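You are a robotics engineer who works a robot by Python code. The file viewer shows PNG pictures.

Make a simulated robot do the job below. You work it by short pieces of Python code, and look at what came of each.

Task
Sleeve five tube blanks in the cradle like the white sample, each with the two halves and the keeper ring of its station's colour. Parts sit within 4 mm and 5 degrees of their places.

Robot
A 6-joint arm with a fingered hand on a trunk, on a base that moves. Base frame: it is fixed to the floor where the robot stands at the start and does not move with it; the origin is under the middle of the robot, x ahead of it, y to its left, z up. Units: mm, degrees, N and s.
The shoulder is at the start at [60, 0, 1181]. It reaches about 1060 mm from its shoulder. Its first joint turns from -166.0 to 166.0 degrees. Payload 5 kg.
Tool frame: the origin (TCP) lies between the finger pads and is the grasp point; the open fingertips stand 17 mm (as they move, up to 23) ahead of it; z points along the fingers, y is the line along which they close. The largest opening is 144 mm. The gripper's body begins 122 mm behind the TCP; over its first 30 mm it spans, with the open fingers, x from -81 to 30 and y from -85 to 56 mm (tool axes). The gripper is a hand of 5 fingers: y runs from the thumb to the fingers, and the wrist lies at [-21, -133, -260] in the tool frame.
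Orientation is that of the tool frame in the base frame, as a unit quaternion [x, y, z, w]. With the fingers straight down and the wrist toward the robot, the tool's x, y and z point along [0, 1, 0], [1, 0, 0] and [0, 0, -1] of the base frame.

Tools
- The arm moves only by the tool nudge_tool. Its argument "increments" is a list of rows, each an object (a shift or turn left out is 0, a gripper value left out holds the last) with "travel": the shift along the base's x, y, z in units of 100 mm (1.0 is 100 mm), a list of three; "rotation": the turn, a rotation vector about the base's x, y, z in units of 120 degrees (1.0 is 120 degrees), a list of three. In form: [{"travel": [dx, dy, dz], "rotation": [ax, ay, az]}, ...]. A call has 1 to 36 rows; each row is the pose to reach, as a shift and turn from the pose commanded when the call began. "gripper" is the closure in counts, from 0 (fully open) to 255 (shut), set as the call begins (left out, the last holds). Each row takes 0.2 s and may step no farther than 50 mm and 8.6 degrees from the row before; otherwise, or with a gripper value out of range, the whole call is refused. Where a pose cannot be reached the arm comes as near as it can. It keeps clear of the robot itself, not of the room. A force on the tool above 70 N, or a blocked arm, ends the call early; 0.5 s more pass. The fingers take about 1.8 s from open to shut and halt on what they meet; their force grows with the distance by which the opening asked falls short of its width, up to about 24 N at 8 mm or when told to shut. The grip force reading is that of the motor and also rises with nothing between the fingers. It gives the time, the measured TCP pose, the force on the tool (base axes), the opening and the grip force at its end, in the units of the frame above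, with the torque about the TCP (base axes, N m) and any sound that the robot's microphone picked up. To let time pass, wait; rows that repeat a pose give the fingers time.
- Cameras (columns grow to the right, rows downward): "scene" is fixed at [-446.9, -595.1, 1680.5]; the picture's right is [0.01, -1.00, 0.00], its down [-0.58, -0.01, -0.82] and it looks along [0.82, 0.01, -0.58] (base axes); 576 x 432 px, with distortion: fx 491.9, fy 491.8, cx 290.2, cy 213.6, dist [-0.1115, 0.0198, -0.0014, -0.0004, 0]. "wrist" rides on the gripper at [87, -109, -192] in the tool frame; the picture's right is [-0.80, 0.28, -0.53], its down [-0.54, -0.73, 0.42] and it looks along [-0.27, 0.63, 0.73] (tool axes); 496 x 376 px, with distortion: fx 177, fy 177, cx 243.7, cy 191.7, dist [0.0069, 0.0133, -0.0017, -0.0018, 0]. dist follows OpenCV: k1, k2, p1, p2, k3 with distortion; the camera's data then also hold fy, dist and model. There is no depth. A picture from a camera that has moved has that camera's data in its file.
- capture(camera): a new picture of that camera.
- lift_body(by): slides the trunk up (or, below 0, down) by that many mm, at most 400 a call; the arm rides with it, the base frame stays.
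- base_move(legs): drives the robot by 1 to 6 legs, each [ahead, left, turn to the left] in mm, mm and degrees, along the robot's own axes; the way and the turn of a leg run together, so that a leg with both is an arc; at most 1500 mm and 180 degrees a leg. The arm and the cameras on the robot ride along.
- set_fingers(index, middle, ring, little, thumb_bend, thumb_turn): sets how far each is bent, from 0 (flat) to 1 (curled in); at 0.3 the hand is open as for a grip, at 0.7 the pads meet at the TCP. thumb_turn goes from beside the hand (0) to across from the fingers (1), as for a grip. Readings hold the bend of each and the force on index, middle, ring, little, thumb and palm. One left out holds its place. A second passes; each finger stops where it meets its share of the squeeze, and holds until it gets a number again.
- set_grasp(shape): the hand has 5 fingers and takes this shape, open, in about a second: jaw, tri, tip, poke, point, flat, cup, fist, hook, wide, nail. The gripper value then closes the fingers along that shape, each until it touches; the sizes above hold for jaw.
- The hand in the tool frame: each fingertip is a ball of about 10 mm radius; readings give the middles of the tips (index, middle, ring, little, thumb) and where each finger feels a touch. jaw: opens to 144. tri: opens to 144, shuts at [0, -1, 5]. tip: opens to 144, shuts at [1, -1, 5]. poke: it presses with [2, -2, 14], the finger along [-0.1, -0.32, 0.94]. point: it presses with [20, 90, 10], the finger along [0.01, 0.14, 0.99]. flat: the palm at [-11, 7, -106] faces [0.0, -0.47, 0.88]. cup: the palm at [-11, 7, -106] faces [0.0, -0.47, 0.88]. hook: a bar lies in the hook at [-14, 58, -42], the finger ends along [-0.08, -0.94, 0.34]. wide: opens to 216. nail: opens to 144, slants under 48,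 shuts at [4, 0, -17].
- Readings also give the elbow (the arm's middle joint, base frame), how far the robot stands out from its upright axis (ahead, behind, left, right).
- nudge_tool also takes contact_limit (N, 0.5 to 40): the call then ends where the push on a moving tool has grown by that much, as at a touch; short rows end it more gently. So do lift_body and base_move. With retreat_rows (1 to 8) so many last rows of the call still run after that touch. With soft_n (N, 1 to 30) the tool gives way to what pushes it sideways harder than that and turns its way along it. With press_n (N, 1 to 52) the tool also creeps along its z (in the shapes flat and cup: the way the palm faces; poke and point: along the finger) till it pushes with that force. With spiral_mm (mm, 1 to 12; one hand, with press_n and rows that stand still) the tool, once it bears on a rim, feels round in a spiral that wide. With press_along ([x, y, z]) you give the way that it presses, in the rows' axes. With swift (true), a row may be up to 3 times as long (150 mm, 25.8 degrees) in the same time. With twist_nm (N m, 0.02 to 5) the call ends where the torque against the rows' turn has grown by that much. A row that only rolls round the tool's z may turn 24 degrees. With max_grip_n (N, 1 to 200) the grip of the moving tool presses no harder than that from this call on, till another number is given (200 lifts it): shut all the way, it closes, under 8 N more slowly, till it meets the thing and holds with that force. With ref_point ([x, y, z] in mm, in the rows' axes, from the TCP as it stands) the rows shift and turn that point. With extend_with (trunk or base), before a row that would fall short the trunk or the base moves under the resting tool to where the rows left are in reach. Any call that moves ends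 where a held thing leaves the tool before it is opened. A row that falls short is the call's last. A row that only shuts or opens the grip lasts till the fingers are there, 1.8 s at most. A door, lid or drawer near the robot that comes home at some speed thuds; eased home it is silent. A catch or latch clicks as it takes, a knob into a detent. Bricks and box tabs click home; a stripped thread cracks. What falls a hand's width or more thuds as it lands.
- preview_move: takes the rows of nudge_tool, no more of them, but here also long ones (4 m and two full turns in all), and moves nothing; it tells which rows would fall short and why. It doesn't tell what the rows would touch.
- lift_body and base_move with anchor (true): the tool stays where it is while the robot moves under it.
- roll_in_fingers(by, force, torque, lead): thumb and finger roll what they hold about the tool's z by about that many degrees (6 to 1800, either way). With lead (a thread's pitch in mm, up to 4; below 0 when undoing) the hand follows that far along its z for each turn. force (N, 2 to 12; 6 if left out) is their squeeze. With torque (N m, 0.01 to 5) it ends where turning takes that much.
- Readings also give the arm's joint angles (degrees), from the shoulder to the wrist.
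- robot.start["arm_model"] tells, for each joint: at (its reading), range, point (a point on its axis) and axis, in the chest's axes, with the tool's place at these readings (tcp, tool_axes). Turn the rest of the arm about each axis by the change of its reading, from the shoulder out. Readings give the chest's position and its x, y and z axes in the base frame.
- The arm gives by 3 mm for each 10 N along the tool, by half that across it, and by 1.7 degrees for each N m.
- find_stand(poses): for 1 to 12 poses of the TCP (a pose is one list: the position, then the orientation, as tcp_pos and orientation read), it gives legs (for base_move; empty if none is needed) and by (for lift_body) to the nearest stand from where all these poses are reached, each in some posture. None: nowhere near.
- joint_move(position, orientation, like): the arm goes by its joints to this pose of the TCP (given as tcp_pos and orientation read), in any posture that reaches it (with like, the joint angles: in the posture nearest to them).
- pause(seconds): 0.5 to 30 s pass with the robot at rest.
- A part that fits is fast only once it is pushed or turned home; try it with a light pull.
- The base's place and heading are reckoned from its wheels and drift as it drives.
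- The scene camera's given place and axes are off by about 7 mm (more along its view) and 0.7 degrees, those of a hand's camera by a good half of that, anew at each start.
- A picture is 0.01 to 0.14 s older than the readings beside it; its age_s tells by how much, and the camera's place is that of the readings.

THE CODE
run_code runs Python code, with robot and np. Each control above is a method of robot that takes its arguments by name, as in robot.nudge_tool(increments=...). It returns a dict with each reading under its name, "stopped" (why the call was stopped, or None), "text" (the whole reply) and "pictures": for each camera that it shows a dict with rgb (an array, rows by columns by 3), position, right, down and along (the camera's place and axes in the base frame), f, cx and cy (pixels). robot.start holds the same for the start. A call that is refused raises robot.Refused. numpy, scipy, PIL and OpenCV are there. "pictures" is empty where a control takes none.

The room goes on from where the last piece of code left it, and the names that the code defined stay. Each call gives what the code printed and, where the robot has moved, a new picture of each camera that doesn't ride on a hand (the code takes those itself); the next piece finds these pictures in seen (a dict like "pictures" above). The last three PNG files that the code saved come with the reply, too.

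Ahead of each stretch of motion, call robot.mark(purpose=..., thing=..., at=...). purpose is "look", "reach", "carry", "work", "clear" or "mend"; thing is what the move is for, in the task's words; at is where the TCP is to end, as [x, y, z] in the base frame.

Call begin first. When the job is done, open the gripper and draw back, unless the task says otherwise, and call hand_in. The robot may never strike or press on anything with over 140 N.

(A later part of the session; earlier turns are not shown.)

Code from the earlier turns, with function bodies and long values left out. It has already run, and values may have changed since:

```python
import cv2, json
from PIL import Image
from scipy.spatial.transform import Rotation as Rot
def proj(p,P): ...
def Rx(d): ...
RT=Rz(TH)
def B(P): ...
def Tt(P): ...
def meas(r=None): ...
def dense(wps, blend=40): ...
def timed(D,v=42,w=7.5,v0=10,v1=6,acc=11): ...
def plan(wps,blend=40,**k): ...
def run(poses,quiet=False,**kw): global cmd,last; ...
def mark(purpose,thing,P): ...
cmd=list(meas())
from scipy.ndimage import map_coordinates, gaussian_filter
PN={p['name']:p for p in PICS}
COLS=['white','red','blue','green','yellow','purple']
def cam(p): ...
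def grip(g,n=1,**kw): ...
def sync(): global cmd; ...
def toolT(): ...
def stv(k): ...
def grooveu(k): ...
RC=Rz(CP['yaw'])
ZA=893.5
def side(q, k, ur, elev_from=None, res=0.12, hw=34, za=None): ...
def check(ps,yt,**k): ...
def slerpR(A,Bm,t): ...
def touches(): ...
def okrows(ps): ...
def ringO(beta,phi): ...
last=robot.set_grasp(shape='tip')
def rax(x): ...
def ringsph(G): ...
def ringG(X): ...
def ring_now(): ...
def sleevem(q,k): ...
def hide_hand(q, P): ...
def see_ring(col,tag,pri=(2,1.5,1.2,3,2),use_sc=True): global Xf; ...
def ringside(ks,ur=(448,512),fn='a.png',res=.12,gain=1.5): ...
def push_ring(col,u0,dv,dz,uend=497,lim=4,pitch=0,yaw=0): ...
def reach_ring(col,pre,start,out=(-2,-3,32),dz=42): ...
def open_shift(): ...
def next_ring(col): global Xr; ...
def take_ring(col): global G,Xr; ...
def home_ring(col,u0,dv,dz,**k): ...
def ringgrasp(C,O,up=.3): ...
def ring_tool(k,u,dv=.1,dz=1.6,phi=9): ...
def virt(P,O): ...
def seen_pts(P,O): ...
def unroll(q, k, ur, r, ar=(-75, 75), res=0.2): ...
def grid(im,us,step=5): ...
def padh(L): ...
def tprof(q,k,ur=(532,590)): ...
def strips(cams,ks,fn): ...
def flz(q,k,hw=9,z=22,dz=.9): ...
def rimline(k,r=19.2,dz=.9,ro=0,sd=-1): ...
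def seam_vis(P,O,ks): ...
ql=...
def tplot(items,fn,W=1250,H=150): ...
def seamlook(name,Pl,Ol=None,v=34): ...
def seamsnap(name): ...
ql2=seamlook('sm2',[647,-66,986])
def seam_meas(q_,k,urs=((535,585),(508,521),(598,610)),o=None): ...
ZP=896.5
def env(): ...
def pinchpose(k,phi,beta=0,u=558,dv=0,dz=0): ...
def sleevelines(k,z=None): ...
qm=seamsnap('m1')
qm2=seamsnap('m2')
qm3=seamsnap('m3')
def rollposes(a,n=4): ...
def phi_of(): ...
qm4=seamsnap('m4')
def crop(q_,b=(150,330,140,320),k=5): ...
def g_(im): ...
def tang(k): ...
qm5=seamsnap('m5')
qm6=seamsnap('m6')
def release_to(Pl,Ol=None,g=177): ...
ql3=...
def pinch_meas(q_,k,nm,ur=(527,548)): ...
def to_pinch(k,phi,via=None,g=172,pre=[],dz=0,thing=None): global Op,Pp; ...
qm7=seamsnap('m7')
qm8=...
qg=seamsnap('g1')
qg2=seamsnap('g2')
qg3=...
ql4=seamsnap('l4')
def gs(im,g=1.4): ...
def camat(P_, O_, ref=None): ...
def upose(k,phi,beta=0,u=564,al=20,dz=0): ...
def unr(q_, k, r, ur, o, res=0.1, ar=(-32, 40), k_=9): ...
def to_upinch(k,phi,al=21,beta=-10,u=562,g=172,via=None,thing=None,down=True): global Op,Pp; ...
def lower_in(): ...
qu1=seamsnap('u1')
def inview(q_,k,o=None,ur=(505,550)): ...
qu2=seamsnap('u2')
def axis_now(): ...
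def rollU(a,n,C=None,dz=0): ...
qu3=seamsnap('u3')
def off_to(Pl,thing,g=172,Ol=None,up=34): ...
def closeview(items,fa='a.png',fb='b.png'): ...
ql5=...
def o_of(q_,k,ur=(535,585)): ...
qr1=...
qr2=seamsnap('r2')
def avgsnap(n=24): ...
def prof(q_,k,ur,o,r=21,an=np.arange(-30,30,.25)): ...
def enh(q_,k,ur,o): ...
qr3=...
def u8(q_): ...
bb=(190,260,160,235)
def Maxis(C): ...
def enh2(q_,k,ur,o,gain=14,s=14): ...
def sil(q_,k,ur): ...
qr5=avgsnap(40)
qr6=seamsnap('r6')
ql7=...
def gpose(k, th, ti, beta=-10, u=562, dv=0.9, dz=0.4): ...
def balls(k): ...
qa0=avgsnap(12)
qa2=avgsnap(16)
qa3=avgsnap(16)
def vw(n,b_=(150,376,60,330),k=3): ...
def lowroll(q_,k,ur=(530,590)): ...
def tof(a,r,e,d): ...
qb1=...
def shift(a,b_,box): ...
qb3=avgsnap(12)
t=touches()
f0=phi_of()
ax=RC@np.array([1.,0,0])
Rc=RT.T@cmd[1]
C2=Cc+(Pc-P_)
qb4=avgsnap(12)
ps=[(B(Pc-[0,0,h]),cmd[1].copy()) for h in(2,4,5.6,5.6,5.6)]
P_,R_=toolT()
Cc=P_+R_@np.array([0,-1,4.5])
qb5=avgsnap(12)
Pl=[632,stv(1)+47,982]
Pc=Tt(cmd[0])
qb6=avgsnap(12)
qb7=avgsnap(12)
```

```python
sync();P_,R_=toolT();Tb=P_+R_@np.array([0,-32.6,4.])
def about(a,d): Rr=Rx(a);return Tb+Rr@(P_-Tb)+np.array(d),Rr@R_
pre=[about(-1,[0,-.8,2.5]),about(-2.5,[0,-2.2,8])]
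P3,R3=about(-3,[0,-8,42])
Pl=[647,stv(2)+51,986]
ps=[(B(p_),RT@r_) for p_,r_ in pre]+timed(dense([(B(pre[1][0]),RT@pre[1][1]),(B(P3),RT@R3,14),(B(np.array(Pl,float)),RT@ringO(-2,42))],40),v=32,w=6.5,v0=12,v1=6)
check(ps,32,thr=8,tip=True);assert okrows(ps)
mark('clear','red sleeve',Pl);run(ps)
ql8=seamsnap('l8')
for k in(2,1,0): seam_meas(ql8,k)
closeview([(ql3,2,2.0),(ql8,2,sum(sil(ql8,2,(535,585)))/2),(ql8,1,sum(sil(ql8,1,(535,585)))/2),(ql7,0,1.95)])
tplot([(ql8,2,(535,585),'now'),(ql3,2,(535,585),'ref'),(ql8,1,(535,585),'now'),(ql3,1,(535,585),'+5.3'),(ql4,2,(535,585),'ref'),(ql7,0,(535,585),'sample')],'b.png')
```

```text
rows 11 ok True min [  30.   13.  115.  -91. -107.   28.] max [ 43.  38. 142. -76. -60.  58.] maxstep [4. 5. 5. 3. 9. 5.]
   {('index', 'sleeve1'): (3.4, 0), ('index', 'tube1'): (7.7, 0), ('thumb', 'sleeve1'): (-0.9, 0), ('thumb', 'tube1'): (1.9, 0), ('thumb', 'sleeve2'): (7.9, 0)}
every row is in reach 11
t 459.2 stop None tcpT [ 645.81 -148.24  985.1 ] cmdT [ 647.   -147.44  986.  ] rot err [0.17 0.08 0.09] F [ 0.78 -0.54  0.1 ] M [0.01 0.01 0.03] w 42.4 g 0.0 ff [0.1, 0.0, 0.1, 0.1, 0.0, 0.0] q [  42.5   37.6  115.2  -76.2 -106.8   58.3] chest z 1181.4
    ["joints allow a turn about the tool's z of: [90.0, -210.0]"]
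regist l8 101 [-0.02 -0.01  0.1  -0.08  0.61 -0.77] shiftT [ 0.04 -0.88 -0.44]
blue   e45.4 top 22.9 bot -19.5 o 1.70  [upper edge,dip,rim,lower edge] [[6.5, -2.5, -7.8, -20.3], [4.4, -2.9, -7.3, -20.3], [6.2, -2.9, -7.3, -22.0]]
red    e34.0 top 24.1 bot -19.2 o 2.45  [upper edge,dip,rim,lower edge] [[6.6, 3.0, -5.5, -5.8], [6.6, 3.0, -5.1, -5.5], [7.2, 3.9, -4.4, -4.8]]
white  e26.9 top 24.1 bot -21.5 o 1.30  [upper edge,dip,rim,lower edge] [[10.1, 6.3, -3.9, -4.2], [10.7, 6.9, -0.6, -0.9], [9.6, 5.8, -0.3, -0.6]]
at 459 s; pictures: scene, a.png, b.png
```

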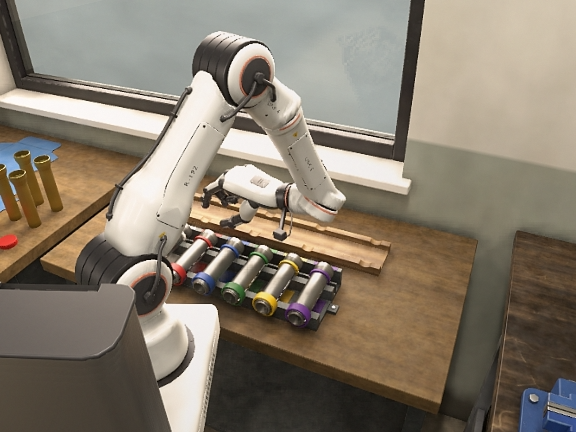

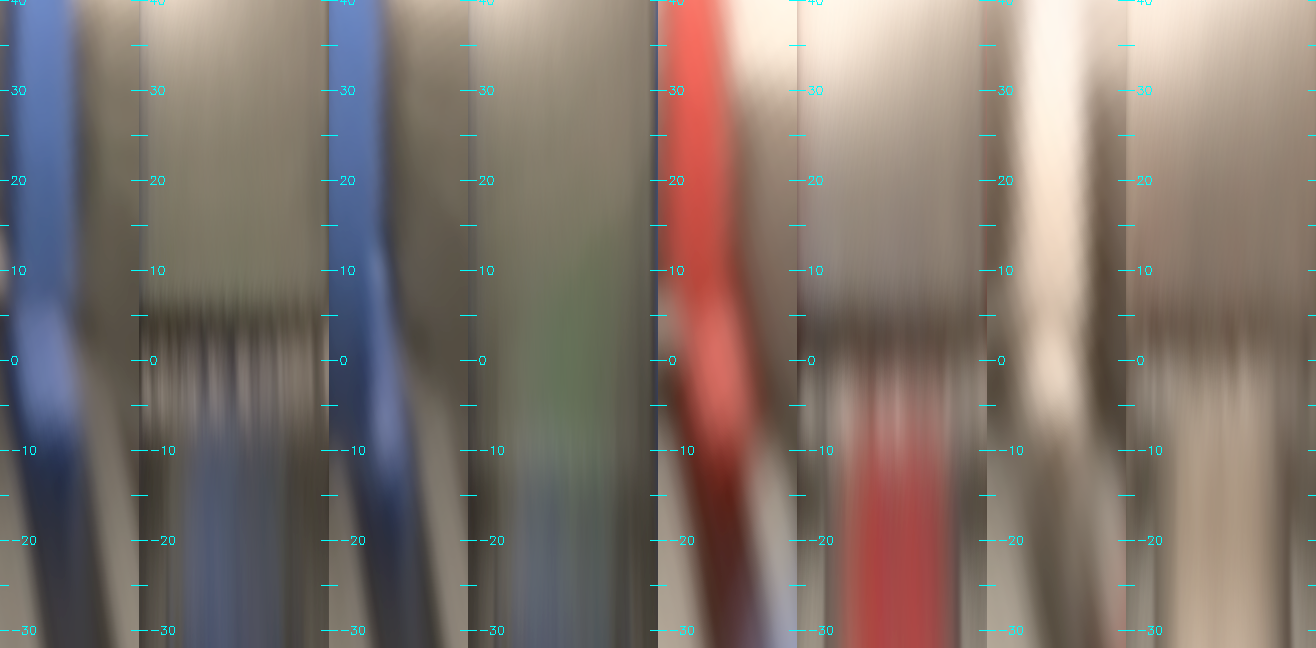

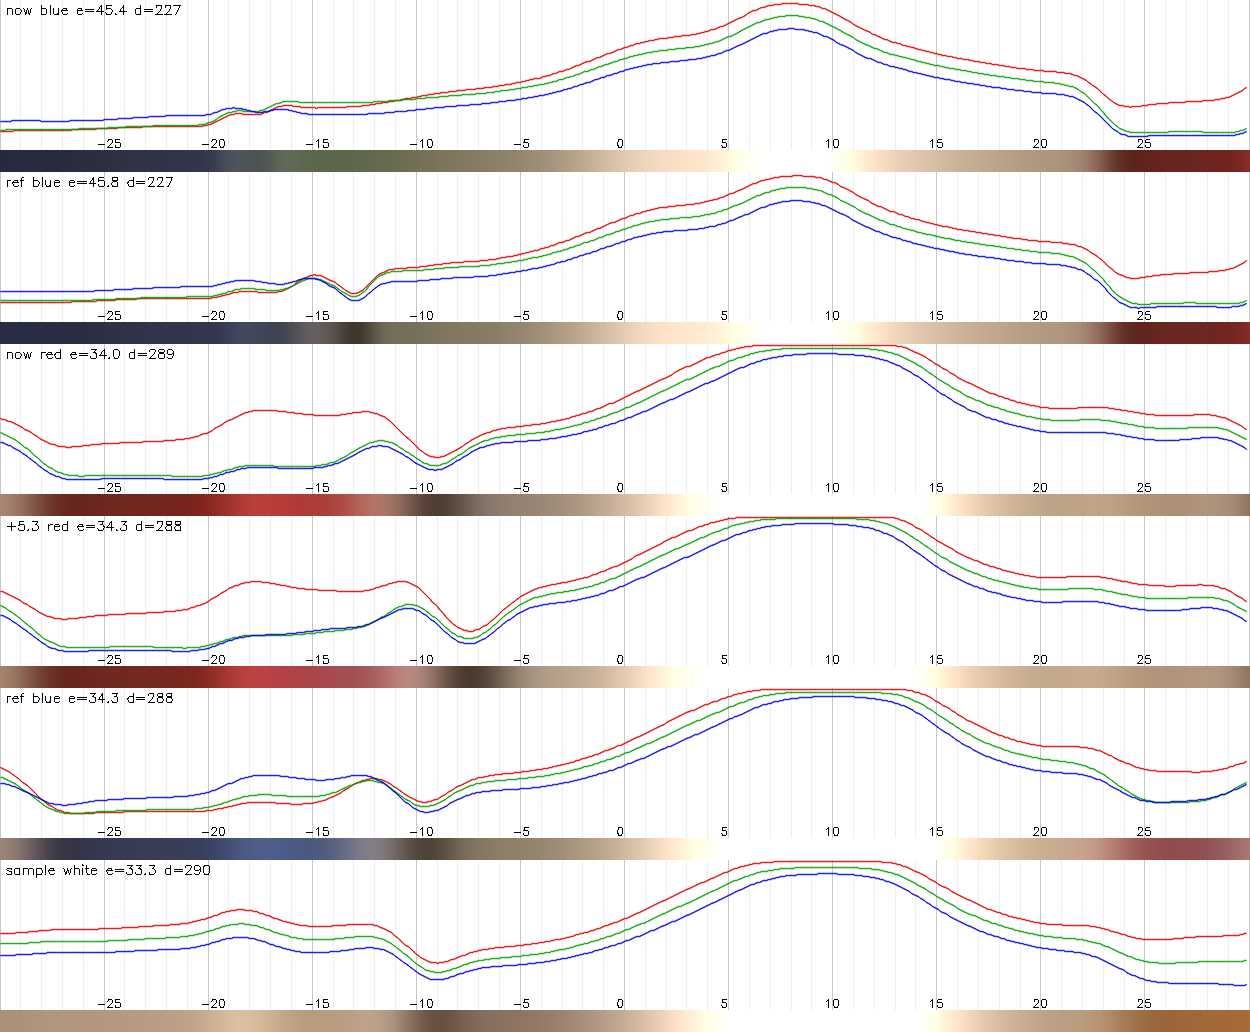

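```python
def uprof(q_,k,r,ar,ur,o):
    c=Tt(q_['position'])-[0,stv(k),ZA];c[0]=0;c/=np.linalg.norm(c);t=np.array([0,c[2],-c[1]])
    us=np.arange(ur[0],ur[1],.1);an=np.arange(ar[0],ar[1],1.);A_,U=np.meshgrid(np.radians(an),us,indexing='ij')
    P=(np.c_[U.ravel(),stv(k)-r*np.cos(A_.ravel()),ZA+r*np.sin(A_.ravel())]+o*t+1.8*c)@RT.T
    uv=proj(q_,P).astype(np.float32);return us,cv2.remap(q_['rgb'].astype(np.float32),uv[:,0].reshape(U.shape),uv[:,1].reshape(U.shape),cv2.INTER_CUBIC).mean(0)
def edges(q_,k,r,ar,ur,o=2.0,n=2):
    us,pr=uprof(q_,k,r,ar,ur,o);g=np.linalg.norm(np.gradient(gaussian_filter(pr,(3,0)),axis=0),axis=1)
    pk=[i for i in range(1,len(g)-1) if g[i]>g[i-1] and g[i]>=g[i+1]];pk=sorted(pk,key=lambda i:-g[i])[:n];return [(round(float(us[i]),1),round(float(g[i]*10))) for i in sorted(pk)]
for nm,q_,ks in[('l3',ql3,(2,1,0)),('l8',ql8,(2,1,0)),('l7',ql7,(1,0)),('l2',ql2,(1,0)),('l5',ql5,(3,2,1))]:
    for k in ks: print(nm,COLS[k],'upper flange',edges(q_,k,26,(25,55),(606,634),n=3),'ring',edges(q_,k,26.5,(35,60),(476,514),n=3))
Image.fromarray(gs(np.concatenate([side(ql3,2,(478,665),res=.14),side(ql8,2,(478,665),res=.14),side(ql8,1,(478,665),res=.14)],0))).save('a.png')
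```

```text
l3 blue upper flange [(612.0, 25), (613.8, 48), (620.3, 27)] ring [(482.0, 48), (505.9, 78), (508.4, 46)]
l3 red upper flange [(615.6, 33), (617.6, 22), (623.1, 42)] ring [(483.6, 70), (486.2, 46), (507.8, 25)]
l3 white upper flange [(616.0, 22), (623.6, 21), (627.4, 6)] ring [(482.1, 21), (485.6, 34), (506.5, 25)]
l8 blue upper flange [(609.1, 29), (610.9, 47), (619.1, 29)] ring [(480.6, 41), (505.5, 91), (508.0, 48)]
l8 red upper flange [(607.7, 11), (612.0, 34), (619.9, 38)] ring [(481.6, 53), (485.5, 45), (508.8, 28)]
l8 white upper flange [(610.6, 7), (615.8, 23), (623.7, 20)] ring [(481.9, 25), (485.1, 32), (505.8, 25)]
l7 red upper flange [(611.6, 34), (613.6, 50), (620.1, 31)] ring [(481.2, 69), (485.4, 65), (508.1, 56)]
l7 white upper flange [(610.8, 12), (616.3, 46), (623.7, 30)] ring [(481.9, 37), (485.3, 33), (505.4, 43)]
l2 red upper flange [(615.7, 36), (617.4, 52), (623.8, 37)] ring [(483.9, 35), (503.6, 85), (506.1, 61)]
l2 white upper flange [(610.9, 11), (615.7, 47), (623.5, 34)] ring [(482.5, 45), (505.6, 57), (508.4, 34)]
l5 green upper flange [(613.1, 32), (621.7, 17), (623.3, 17)] ring [(483.3, 65), (506.5, 65), (509.1, 49)]
l5 blue upper flange [(611.7, 27), (613.7, 21), (619.2, 34)] ring [(481.7, 72), (486.8, 47), (509.9, 29)]
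l5 red upper flange [(609.0, 7), (614.4, 29), (621.4, 31)] ring [(483.4, 33), (486.9, 24), (507.7, 14)]
at 459 s; pictures: a.png
```

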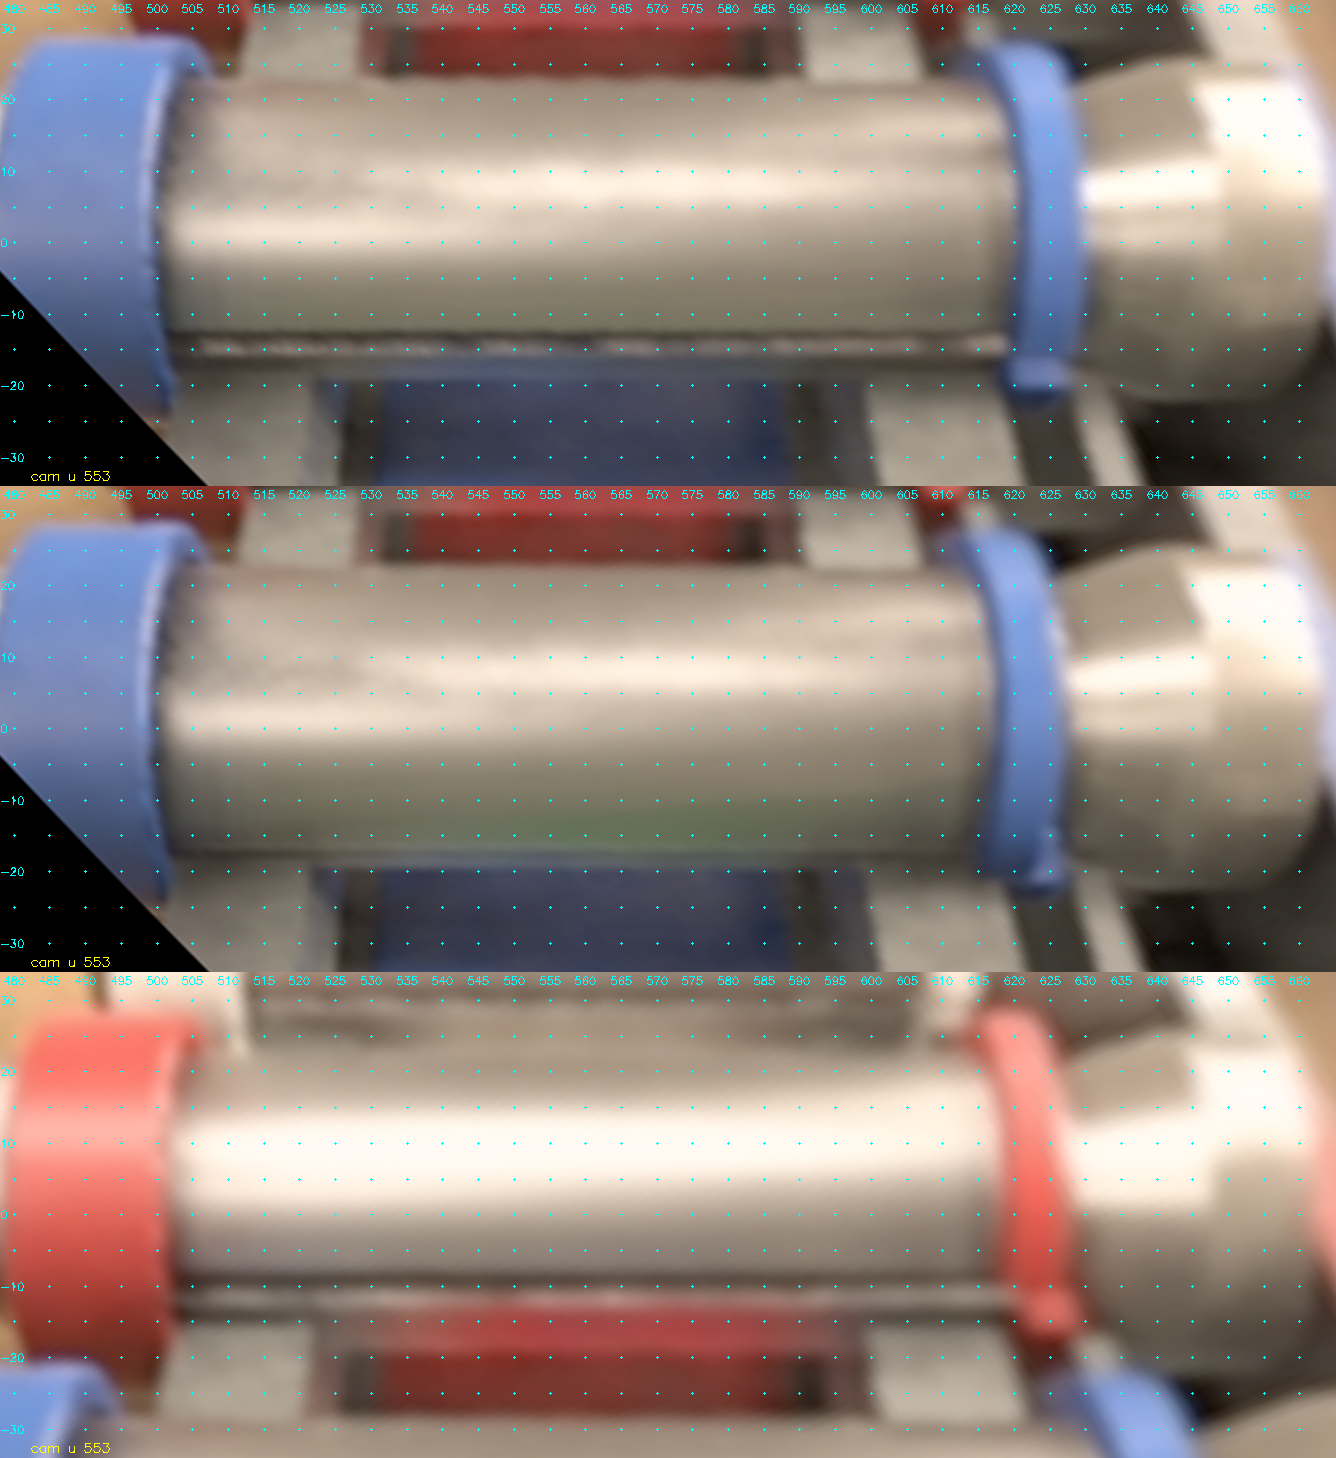

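```python
def strip(q_,k,r,ar,ur,o=2.0,res=.1,H=90):
    c=Tt(q_['position'])-[0,stv(k),ZA];c[0]=0;c/=np.linalg.norm(c);t=np.array([0,c[2],-c[1]])
    us=np.arange(ur[0],ur[1],res)
    if np.ndim(r)==0: A_,U=np.meshgrid(np.radians(np.linspace(ar[1],ar[0],H)),us,indexing='ij');R_=np.full(U.shape,r)
    else: R_,U=np.meshgrid(np.linspace(r[0],r[1],H),us,indexing='ij');A_=np.full(U.shape,np.radians(ar))
    P=(np.c_[U.ravel(),stv(k)-(R_*np.cos(A_)).ravel(),ZA+(R_*np.sin(A_)).ravel()]+o*t+1.8*c)@RT.T
    uv=proj(q_,P).astype(np.float32);return gs(cv2.remap(q_['rgb'],uv[:,0].reshape(U.shape),uv[:,1].reshape(U.shape),cv2.INTER_CUBIC),1.3)
def axial(items,fn):
    rows=[]
    for nm,q_,k,o,rim in items:
        du=grooveu(k)-grooveu(0)
        parts=[(strip(q_,k,26,(25,75),(605+du,635+du),o),605),(strip(q_,k,(20,27),rim,(605+du,635+du),o),605),(strip(q_,k,23.3,(30,100),(628+du,664+du),o),628),(strip(q_,k,26.5,(30,80),(478+du,512+du),o),478)]
        ims=[]
        for im,u0 in parts:
            im=np.ascontiguousarray(im)
            for u in range(u0+1,u0+im.shape[1]//10):
                if u%5==0: x=(u-u0)*10;cv2.line(im,(x,0),(x,12),(0,255,255),1);cv2.line(im,(x,78),(x,90),(0,255,255),1);cv2.putText(im,str(u),(x-10,50),0,.33,(0,255,255),1)
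            ims+= [im,np.zeros((90,6,3),np.uint8)]
        im=np.concatenate(ims,1);cv2.putText(im,nm+' '+COLS[k],(2,26),0,.45,(255,255,0),1);rows+=[im,np.zeros((4,im.shape[1],3),np.uint8)]
    Image.fromarray(np.concatenate(rows,0)).save(fn)
axial([('l2',ql2,0,1.2,-7.7),('l7',ql7,0,1.95,-7.7),('l8',ql8,0,2.2,-7.7),('l2',ql2,1,1.35,.8),('l3',ql3,1,2.1,-2.4),('l7',ql7,1,1.75,-2.4),('l8',ql8,1,2.4,-8.5),('l3',ql3,2,2,-8.5),('l8',ql8,2,1.7,-9),('l',ql,3,1.9,-2),('l4',ql4,3,2,-9),('l5',ql5,3,3.7,-8.5)],'a.png')
```

```text
at 459 s; pictures: a.png
```

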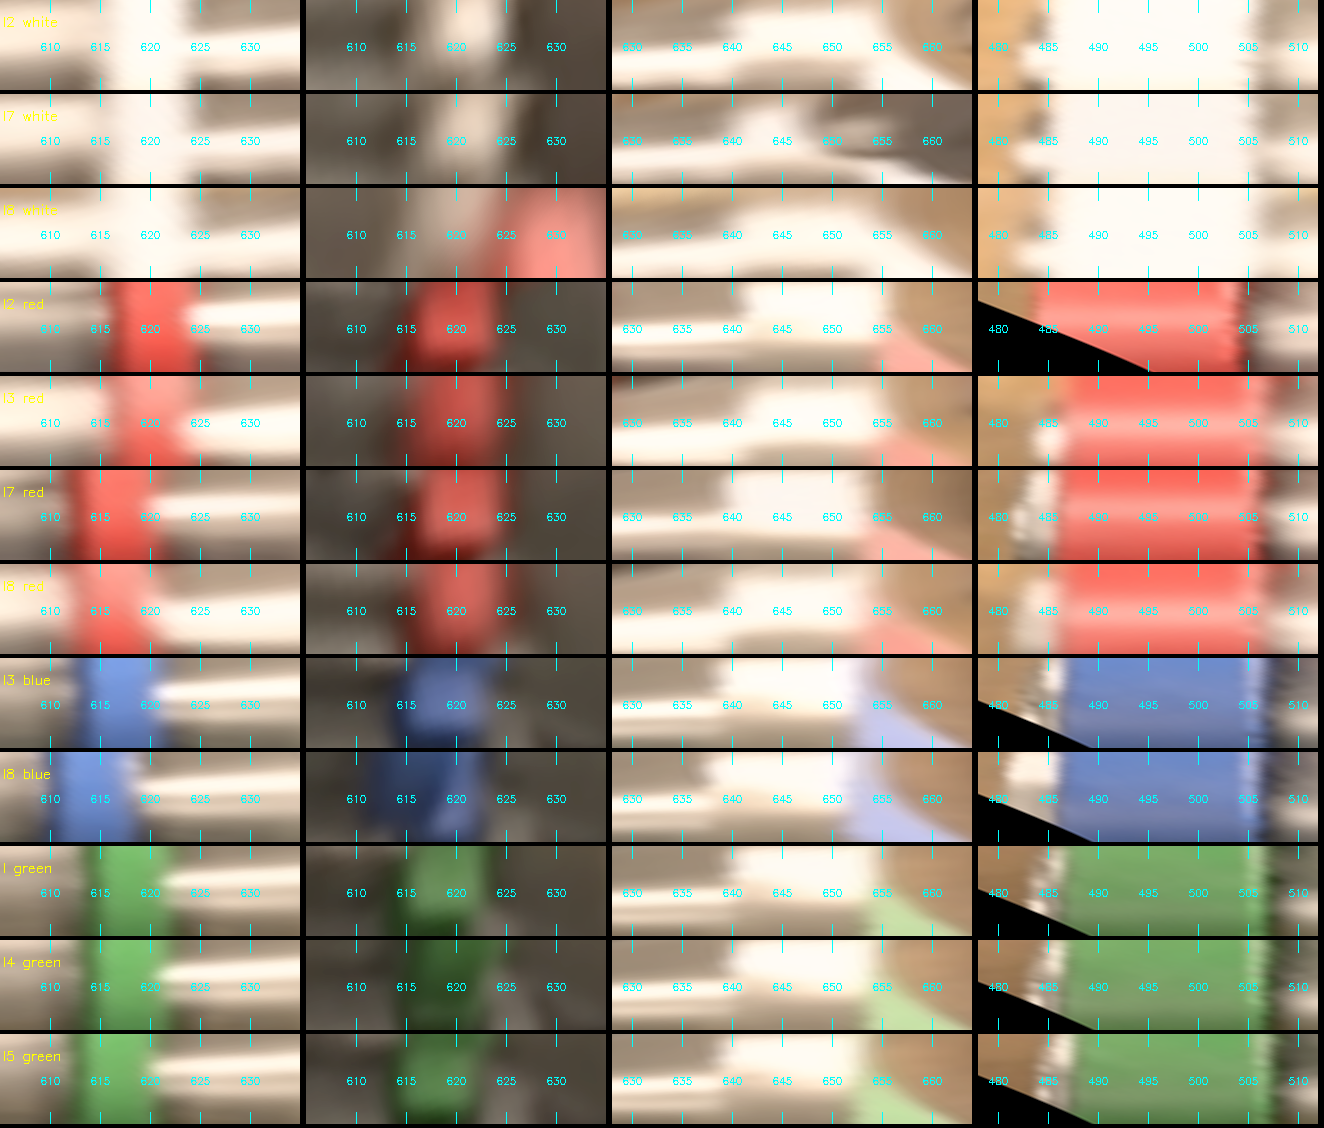

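```python
def centre(q_,k,r,ar,ur,ch):
    us,pr=uprof(q_,k,r,ar,ur,1.2);y=ch(pr);y=y-np.percentile(y,20);w=np.clip(y-.5*y.max(),0,None);return (us*w).sum()/w.sum()
chB=lambda p_:(p_[:,2]-p_[:,0])/(p_.sum(1)+30);chY=lambda p_:(p_[:,0]-p_[:,2])/(p_.sum(1)+30);chG=lambda p_:(p_[:,1]-p_[:,0])/(p_.sum(1)+30)
for nm,q_ in[('m1 341',qm),('m2 343 graze',qm2),('m3',qm3),('m4',qm4),('m5 365',qm5),('m6',qm6),('m7 377',qm7),('m8 378',qm8),('r1 416',qr1),('r2',qr2),('r3 427',qr3),('r5',qr5),('r6',qr6),('a0 441',qa0),('a2',qa2),('a3 graze',qa3),('b1',qb1),('b5',qb5),('b7 graze',qb7)]:
    a_=centre(q_,2,26,(60,100),(606,632),chB);b_=centre(q_,2,26.5,(60,100),(476,514),chB);print('%-14s blue flange %.1f ring %.1f diff %.1f cam u %.0f'%(nm,a_,b_,a_-b_,Tt(q_['position'])[0]))
for nm,q_ in[('g1 383',qg),('g2',qg2),('g3',qg3),('u1 401',qu1),('u2',qu2),('u3',qu3),('p_green',cam(PN['p_green'])),('e_green',cam(PN['e_green']))]:
    a_=centre(q_,4,26,(60,100),(606,632),chY);b_=centre(q_,4,26.5,(60,100),(476,514),chY);print('%-14s yellow flange %.1f ring %.1f diff %.1f cam u %.0f'%(nm,a_,b_,a_-b_,Tt(q_['position'])[0]))
ims=[cv2.putText(gs(side(u8(x),2,(590,645),res=.2)),n_,(4,30),0,.5,(255,255,0),1) for n_,x in[('m1',qm),('m8',qm8),('r2',qr2),('r5',qr5),('a2',qa2),('a3',qa3),('b1',qb1),('b5',qb5),('b6',qb6),('b7',qb7)]]
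Image.fromarray(np.concatenate([np.concatenate(ims[:5],1),np.concatenate(ims[5:],1)],0)).save('a.png')
```

```text
m1 341         blue flange 616.3 ring 495.1 diff 121.1 cam u 470
m2 343 graze   blue flange 614.9 ring 494.9 diff 119.9 cam u 470
m3             blue flange 614.8 ring 495.1 diff 119.7 cam u 472
m4             blue flange 614.1 ring 495.2 diff 119.0 cam u 471
m5 365         blue flange 615.1 ring 494.9 diff 120.1 cam u 471
m6             blue flange 614.3 ring 495.3 diff 119.0 cam u 471
m7 377         blue flange 615.1 ring 495.0 diff 120.1 cam u 472
m8 378         blue flange 613.8 ring 495.1 diff 118.7 cam u 471
r1 416         blue flange 614.0 ring 494.5 diff 119.5 cam u 444
r2             blue flange 611.1 ring 494.6 diff 116.5 cam u 443
r3 427         blue flange 612.5 ring 494.5 diff 118.0 cam u 442
r5             blue flange 610.3 ring 494.4 diff 115.9 cam u 441
r6             blue flange 613.1 ring 494.5 diff 118.7 cam u 442
a0 441         blue flange 612.0 ring 494.6 diff 117.4 cam u 444
a2             blue flange 610.7 ring 494.6 diff 116.1 cam u 442
a3 graze       blue flange 609.6 ring 494.1 diff 115.5 cam u 443
b1             blue flange 610.4 ring 494.4 diff 116.0 cam u 441
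b5             blue flange 609.4 ring 494.5 diff 114.9 cam u 442
b7 graze       blue flange 608.9 ring 494.5 diff 114.4 cam u 442
g1 383         yellow flange 614.6 ring 494.6 diff 120.1 cam u 472
g2             yellow flange 614.1 ring 494.6 diff 119.4 cam u 470
g3             yellow flange 613.6 ring 495.0 diff 118.7 cam u 470
u1 401         yellow flange 612.8 ring 494.0 diff 118.9 cam u 441
u2             yellow flange 612.7 ring 494.0 diff 118.7 cam u 441
u3             yellow flange 613.7 ring 493.7 diff 120.0 cam u 440
p_green        yellow flange 613.3 ring 477.4 diff 135.9 cam u 456
e_green        yellow flange 613.0 ring 477.5 diff 135.5 cam u 425
at 459 s; pictures: a.png
```

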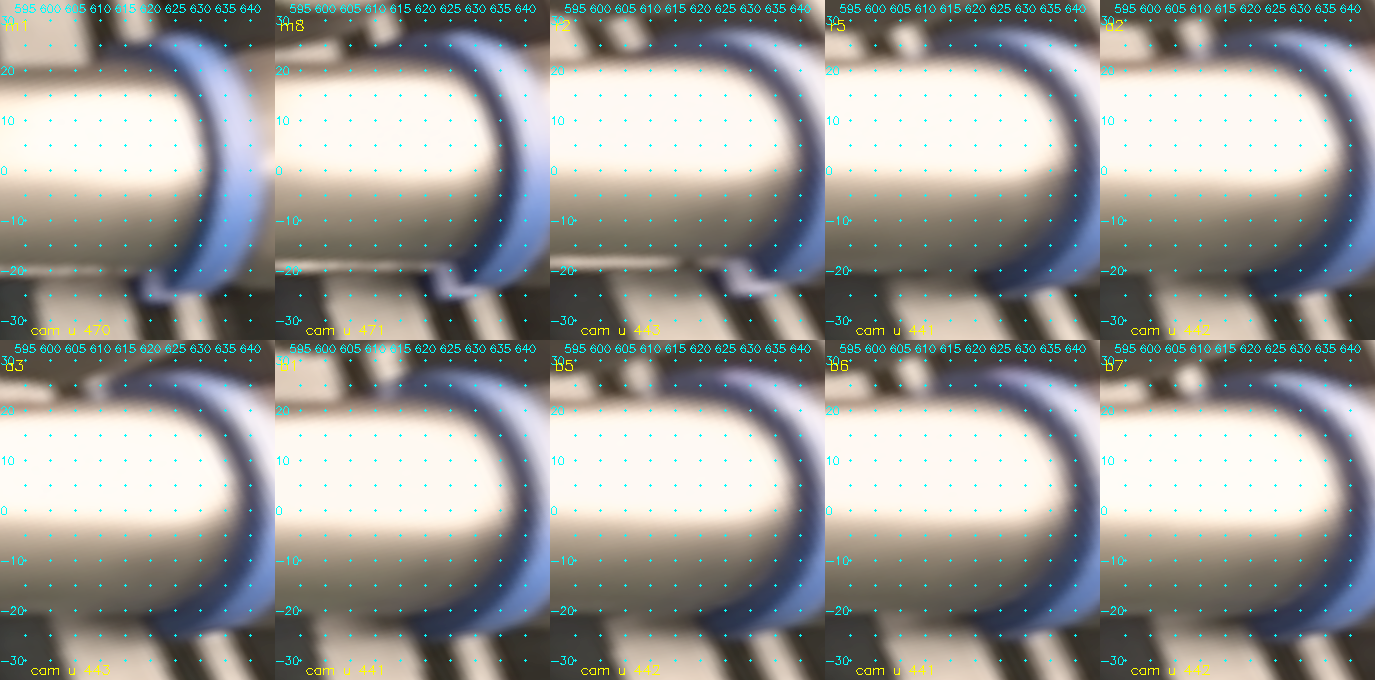

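```python
def bulge(P_,R_,k,y=-48.5):
    c=P_+R_@np.array([0,y,-25.]);return np.hypot(c[1]-stv(k)-1.3,c[2]-ZP-.4)-33
sync();Pp,Op=upose(2,11.5,-6,u=560,al=24);Pp=Pp+[0,1.0,0];Pa=Pp+[0,-.5,20];print('bulge',bulge(Pp,Op,3))
ps=plan([(Pa+[8,0,26],slerpR(Op,ringO(-2,42),.12),26),(Pa,Op)],v=34,w=6.5);check(ps,34,thr=7,tip=True);assert okrows(ps)
mark('mend','blue upper half: roll it level and slide it back to its place',Pp)
run(ps,gripper=174)
sync();run(plan([(Pp,Op)],v=5,w=6,v0=5,v1=4),contact_limit=3)
print(last['fingertips'],touches(),toolT()[0]-Pp,'bulge',bulge(*toolT(),3))
if all(t is None for t in touches()):
    grip(255,max_grip_n=9);print(last['fingertips'],touches(),phi_of());tang(2);print(axis_now()-[0,stv(2),ZP])
    qc1=seamsnap('c1_')
```

```text
bulge 6.798244913498287
rows 8 ok True min [  43.   16.  117. -102. -105.   42.] max [ 44.  36. 137. -79. -70.  57.] maxstep [1. 5. 4. 5. 7. 3.]
   {}
every row is in reach 8
t 461.1 stop None tcpT [ 559.63 -199.95  933.8 ] cmdT [ 559.5  -200.58  933.49] rot err [ 0.11 -0.16 -0.14] F [-0.87 -0.26 -1.  ] M [ 0.01 -0.01  0.01] w 44.1 g 0.1 ff [0.0, 0.0, 0.1, 0.0, 0.0, 0.0] q [  42.2   15.9  136.8 -101.7  -69.5   42.6] chest z 1181.4
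    ["joints allow a turn about the tool's z of: [20.0, -120.0]"]
t 462.5 stop None tcpT [ 559.62 -200.93  913.5 ] cmdT [ 559.5  -200.08  913.49] rot err [ 0.19 -0.04 -0.01] F [-0.41  0.7  -0.1 ] M [0.02 0.04 0.02] w 44.1 g 0.1 ff [0.0, 0.0, 0.0, 0.1, 0.1, 0.0] q [  42.2   19.4  136.6 -100.7  -67.6   38.7] chest z 1181.5
    ["joints allow a turn about the tool's z of: [20.0, -120.0]"]
[[-0.1, 33.1, 5.6], [-12.2, -5.7, -67.2], [-36.3, -9.4, -78.9], [-51.5, -11.6, -87.0], [-0.3, -33.4, 4.3]] [None, None, None, None, None] [ 0.12 -0.85  0.01] bulge 6.111451171487779
t 463.8 stop None tcpT [ 559.85 -200.72  913.9 ] cmdT [ 559.5  -200.08  913.49] rot err [ 0.12 -0.17 -0.16] F [0.52 0.55 1.  ] M [ 0.01 -0.02 -0.07] w 33.1 g 8.8 ff [8.1, 0.1, 0.1, 0.1, 7.2, 0.1] q [  42.2   19.3  136.6 -100.6  -67.6   38.7] chest z 1181.5
    ['mean force: [0.26, 0.49, 0.67]', 'touch: [[0.5, 18.7, 8.3], -, -, -, [-0.6, -18.5, 8.0]]', "joints allow a turn about the tool's z of: [20.0, -120.0]"]
[[0.8, 24.7, 4.8], [-12.0, -4.6, -75.3], [-34.8, -9.6, -84.9], [-49.9, -10.0, -94.0], [0.1, -27.3, 3.5]] [[0.5, 18.7, 8.3], None, None, None, [-0.6, -18.5, 8.0]] 11.620679531967436
[560.34  17.71  13.03] 22.0 36.3
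[561.24 -18.82   5.95] 19.7 17.5
[560.79   1.3   -0.08]
regist c1_ 61 [-0.05  0.05  0.02  0.51 -0.42  0.27] shiftT [0.22 0.55 0.4 ]
at 464 s; pictures: scene, a.png
```

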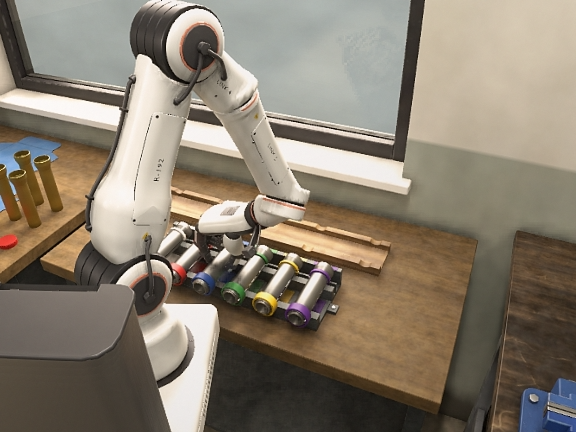

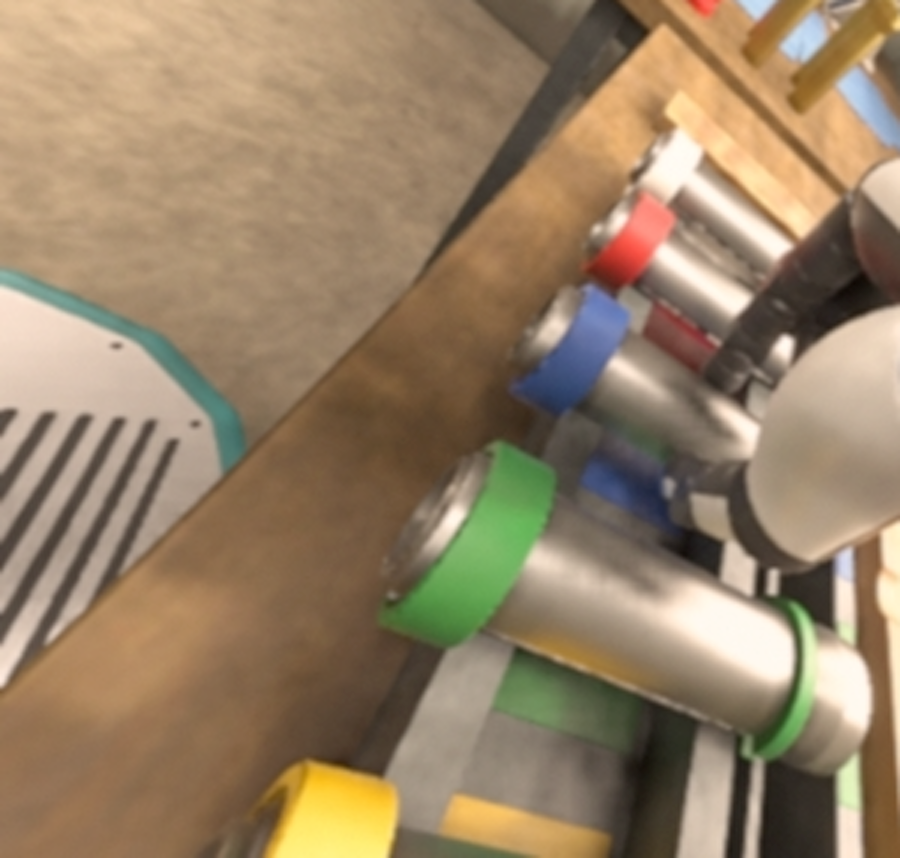

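```python
def rollslide(a,du,n,C=None,dz=0):
    ps=rollU(a,n,C=C,dz=dz);ax=RT@(RC@np.array([1.,0,0]))
    return [(p_+ax*du*(i+1)/n,r_) for i,(p_,r_) in enumerate(ps)]
C=axis_now();C[2]=ZP+.3
f0=phi_of();u0=toolT()[0][0];ps=rollslide(-14.6,5.0,6,C=C,dz=-.2);check(ps,28,thr=10,tip=True,ign=('sleeve2','tube2'));assert okrows(ps)
run(ps,twist_nm=.3)
print(phi_of()-f0,toolT()[0][0]-u0,last['fingertips'],touches());tang(2)
qc2=seamsnap('c2_');qc2=u8(avgsnap(12))
print(Tt(qc2['position'])-Tt(qc1['position']))
Image.fromarray(gs(np.concatenate([side(qc1,2,(470,540),res=.12),side(qc2,2,(470,540),res=.12)],1),1.5)).save('a.png')
Image.fromarray(gs(np.concatenate([crop(u8(x),bb,9) for x in(qc1,qc2)],1))).save('b.png')
```

```text
rows 6 ok True min [  32.   12.  137. -112.  -65.   39.] max [  41.   18.  139. -102.  -51.   48.] maxstep [2. 1. 1. 2. 3. 2.]
   {}
every row is in reach 6
t 465.5 stop None tcpT [ 565.25 -196.33  915.3 ] cmdT [ 564.86 -196.31  914.05] rot err [-0.2   0.04  0.15] F [-1.16  1.68  3.9 ] M [0.02 0.01 0.  ] w 31.9 g 5.3 ff [5.3, 0.0, 0.0, 0.1, 4.7, 0.0] q [  31.    11.6  138.5 -112.2  -51.    48.7] chest z 1180.7
    ['touch: [[1.1, 17.2, 8.6], -, -, -, [-0.4, -19.1, 9.2]]', "joints allow a turn about the tool's z of: [20.0, -110.0]"]
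-14.796736917555329 5.402054300129066 [[0.0, 25.0, 6.2], [-11.8, -4.6, -77.1], [-35.3, -8.0, -87.9], [-51.8, -10.5, -96.5], [0.1, -27.3, 3.5]] [[1.1, 17.2, 8.6], None, None, None, [-0.4, -19.1, 9.2]]
[565.11  18.81   9.19] 20.9 26.0
[566.61 -17.46  10.77] 20.5 31.7
regist c2_ 73 [ 0.02 -0.08 -0.08 -0.56 -0.83  0.55] shiftT [-0.69  0.78 -0.48]
[ 6.05 50.14 31.87]
at 466 s; pictures: scene, a.png, b.png
```

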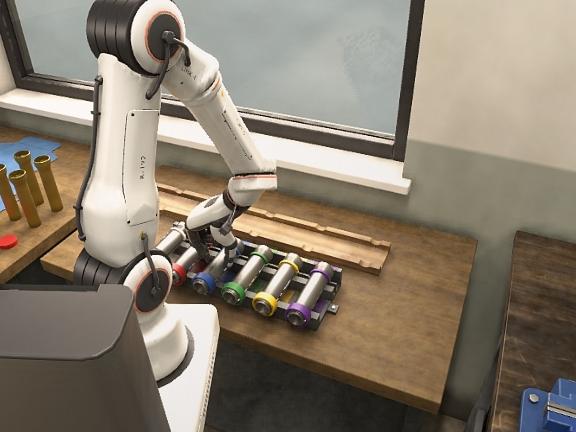

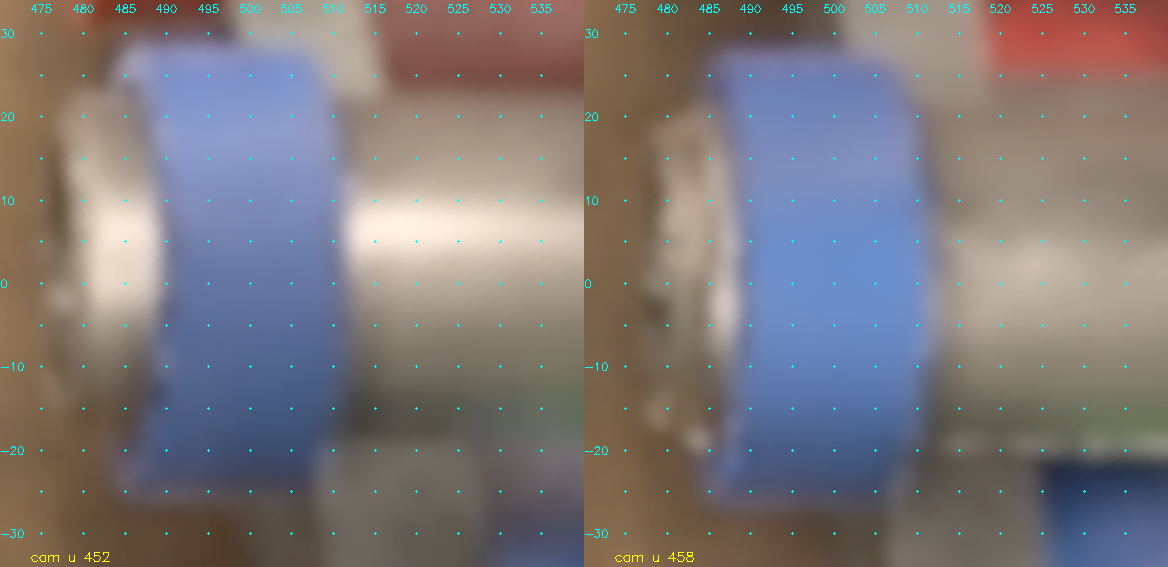

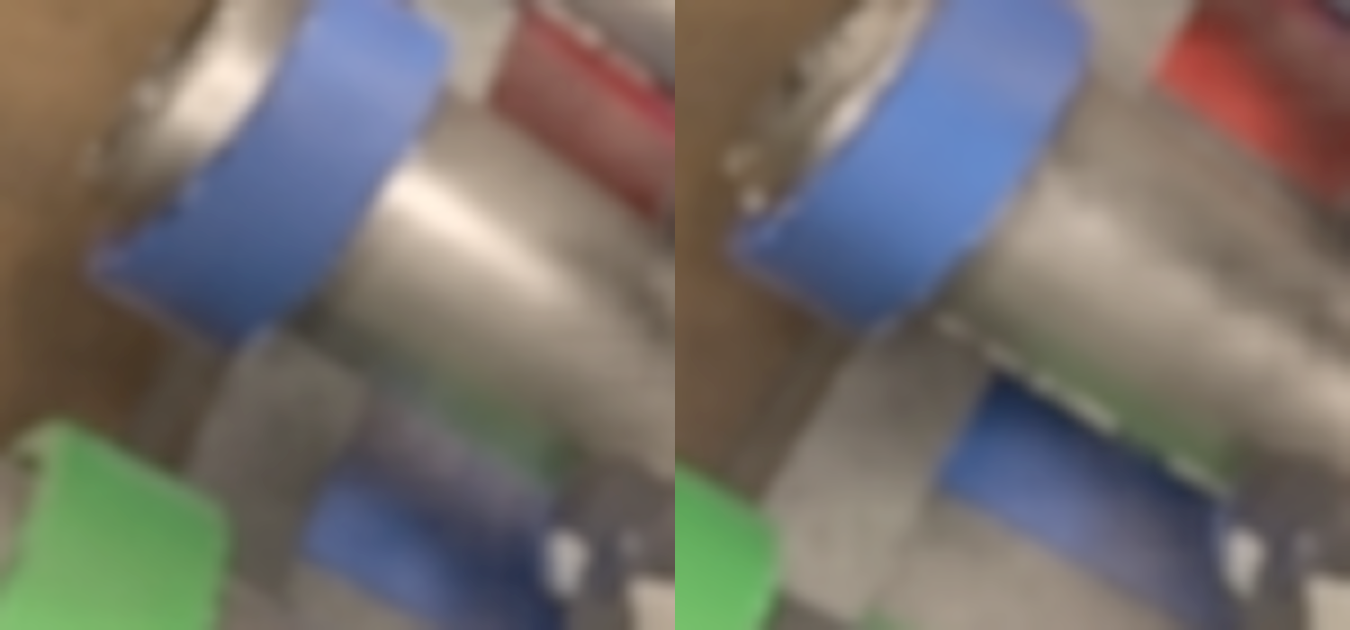

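```python
P_,R_=toolT();mark('clear','blue upper half',P_+[0,0,36])
grip(175);print(last['fingertips'],touches())
assert all(t is None for t in touches())
sync();P_,R_=toolT()
Pp,Op=upose(1,4,-6,u=560,al=24);Pp=Pp+[0,1.0,0];Pa=Pp+[0,-.5,18];print('bulge',bulge(Pp,Op,2))
ps=plan([(P_+[0,0,38],R_,16),(Pp+[0,-.5,40],Op,16),(Pa,Op)],v=28,w=6.5,v0=7);check(ps,33,thr=9,tip=True);print([Tt(x[0]).round(0) for x in ps]);assert okrows(ps)
mark('mend','red upper half: slide it back to its place',Pp)
run(ps)
sync();run(plan([(Pp,Op)],v=5,w=6,v0=5,v1=4),contact_limit=3)
print(last['fingertips'],touches(),toolT()[0]-Pp,'bulge',bulge(*toolT(),2))
if all(t is None for t in touches()):
    grip(255,max_grip_n=9);print(last['fingertips'],touches(),phi_of());tang(1)
    qd1=seamsnap('d1_');qd1=u8(avgsnap(12))
    Image.fromarray(gs(np.concatenate([side(qd1,1,(470,540),res=.12),side(qd1,0,(470,540),res=.12)],1),1.5)).save('b.png')
    Image.fromarray(cv2.resize(qd1['rgb'][130:376,90:330],None,fx=4,fy=4,interpolation=cv2.INTER_CUBIC)).save('a.png')
```

```text
t 468.1 stop None tcpT [ 565.36 -196.06  913.9 ] cmdT [ 564.86 -196.31  914.05] rot err [-0.2   0.04  0.15] F [-0.04  0.09  0.3 ] M [ 0.04 -0.01 -0.01] w 46.0 g 0.1 ff [0.1, 0.0, 0.0, 0.1, 0.0, 0.0] q [  31.    11.6  138.4 -112.1  -51.1   48.7] chest z 1180.8
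    ['mean force: [-0.19, 0.07, 0.67]', "joints allow a turn about the tool's z of: [20.0, -110.0]"]
[[-0.4, 32.2, 5.0], [-13.4, -3.4, -69.5], [-35.2, -8.8, -81.0], [-52.1, -11.1, -88.0], [-2.0, -34.2, 3.9]] [None, None, None, None, None]
bulge 15.093859902721327
rows 7 ok True min [  24.    6.  139. -115.  -56.   47.] max [  32.   10.  140. -100.  -52.   55.] maxstep [3. 3. 1. 4. 2. 4.]
   {('index', 'sleeve2'): (8.5, 0), ('thumb', 'sleeve2'): (6.6, 0)}
[array([ 565., -196.,  923.]), array([ 565., -195.,  943.]), array([ 564., -172.,  952.]), array([ 562., -146.,  953.]), array([ 560., -125.,  951.]), array([ 560., -118.,  939.]), array([ 559., -118.,  932.])]
every row is in reach 7
t 470.3 stop None tcpT [ 558.99 -118.57  931.5 ] cmdT [ 559.5  -118.33  931.69] rot err [-0.2   0.11  0.04] F [0.33 1.01 0.  ] M [0.03 0.   0.01] w 46.0 g 0.0 ff [0.0, 0.0, 0.0, 0.0, 0.1, 0.0] q [  23.5   10.5  139.9 -100.5  -53.6   48.2] chest z 1180.8
    ["joints allow a turn about the tool's z of: [10.0, -130.0]"]
t 471.7 stop None tcpT [ 559.17 -116.96  913.9 ] cmdT [ 559.5  -117.83  913.69] rot err [-0.2   0.11  0.04] F [0.71 0.63 0.1 ] M [0.04 0.03 0.  ] w 46.0 g 0.1 ff [0.0, 0.1, 0.1, 0.0, 0.1, 0.0] q [ 23.4  13.5 139.9 -98.1 -52.2  43.9] chest z 1180.8
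    ["joints allow a turn about the tool's z of: [10.0, -130.0]"]
[[-0.4, 32.2, 5.0], [-11.4, -6.7, -67.4], [-35.5, -10.2, -78.9], [-51.1, -11.6, -88.5], [-2.0, -34.2, 3.9]] [None, None, None, None, None] [-0.33  0.87  0.21] bulge 15.975291210109418
t 473.0 stop None tcpT [ 560.09 -118.85  914.9 ] cmdT [ 559.5  -117.83  913.69] rot err [-0.21  0.1   0.15] F [-1.65  0.05  3.1 ] M [0.03 0.01 0.02] w 29.5 g 4.6 ff [5.2, 0.0, 0.1, 0.1, 5.1, 0.0] q [ 23.4  13.5 139.8 -98.1 -52.2  44. ] chest z 1180.8
    ['mean force: [-0.35, 0.16, 0.67]', 'touch: [[-0.4, 17.5, 10.0], -, -, -, [0.2, -20.6, 8.6]]', "joints allow a turn about the tool's z of: [10.0, -130.0]"]
[[0.5, 25.1, 6.1], [-11.8, -4.3, -73.8], [-35.1, -10.1, -82.8], [-51.6, -11.6, -91.8], [0.2, -27.5, 3.4]] [[-0.4, 17.5, 10.0], None, None, None, [0.2, -20.6, 8.6]] 3.7937470401516444
[561.51  17.7    9.67] 20.2 28.7
[560.78 -20.41   8.48] 22.1 22.6
regist d1_ 63 [ 0.18 -0.04 -0.11 -0.97 -0.99 -0.42] shiftT [-1.43  0.19  0.05]
at 473 s; pictures: scene, b.png, a.png
```

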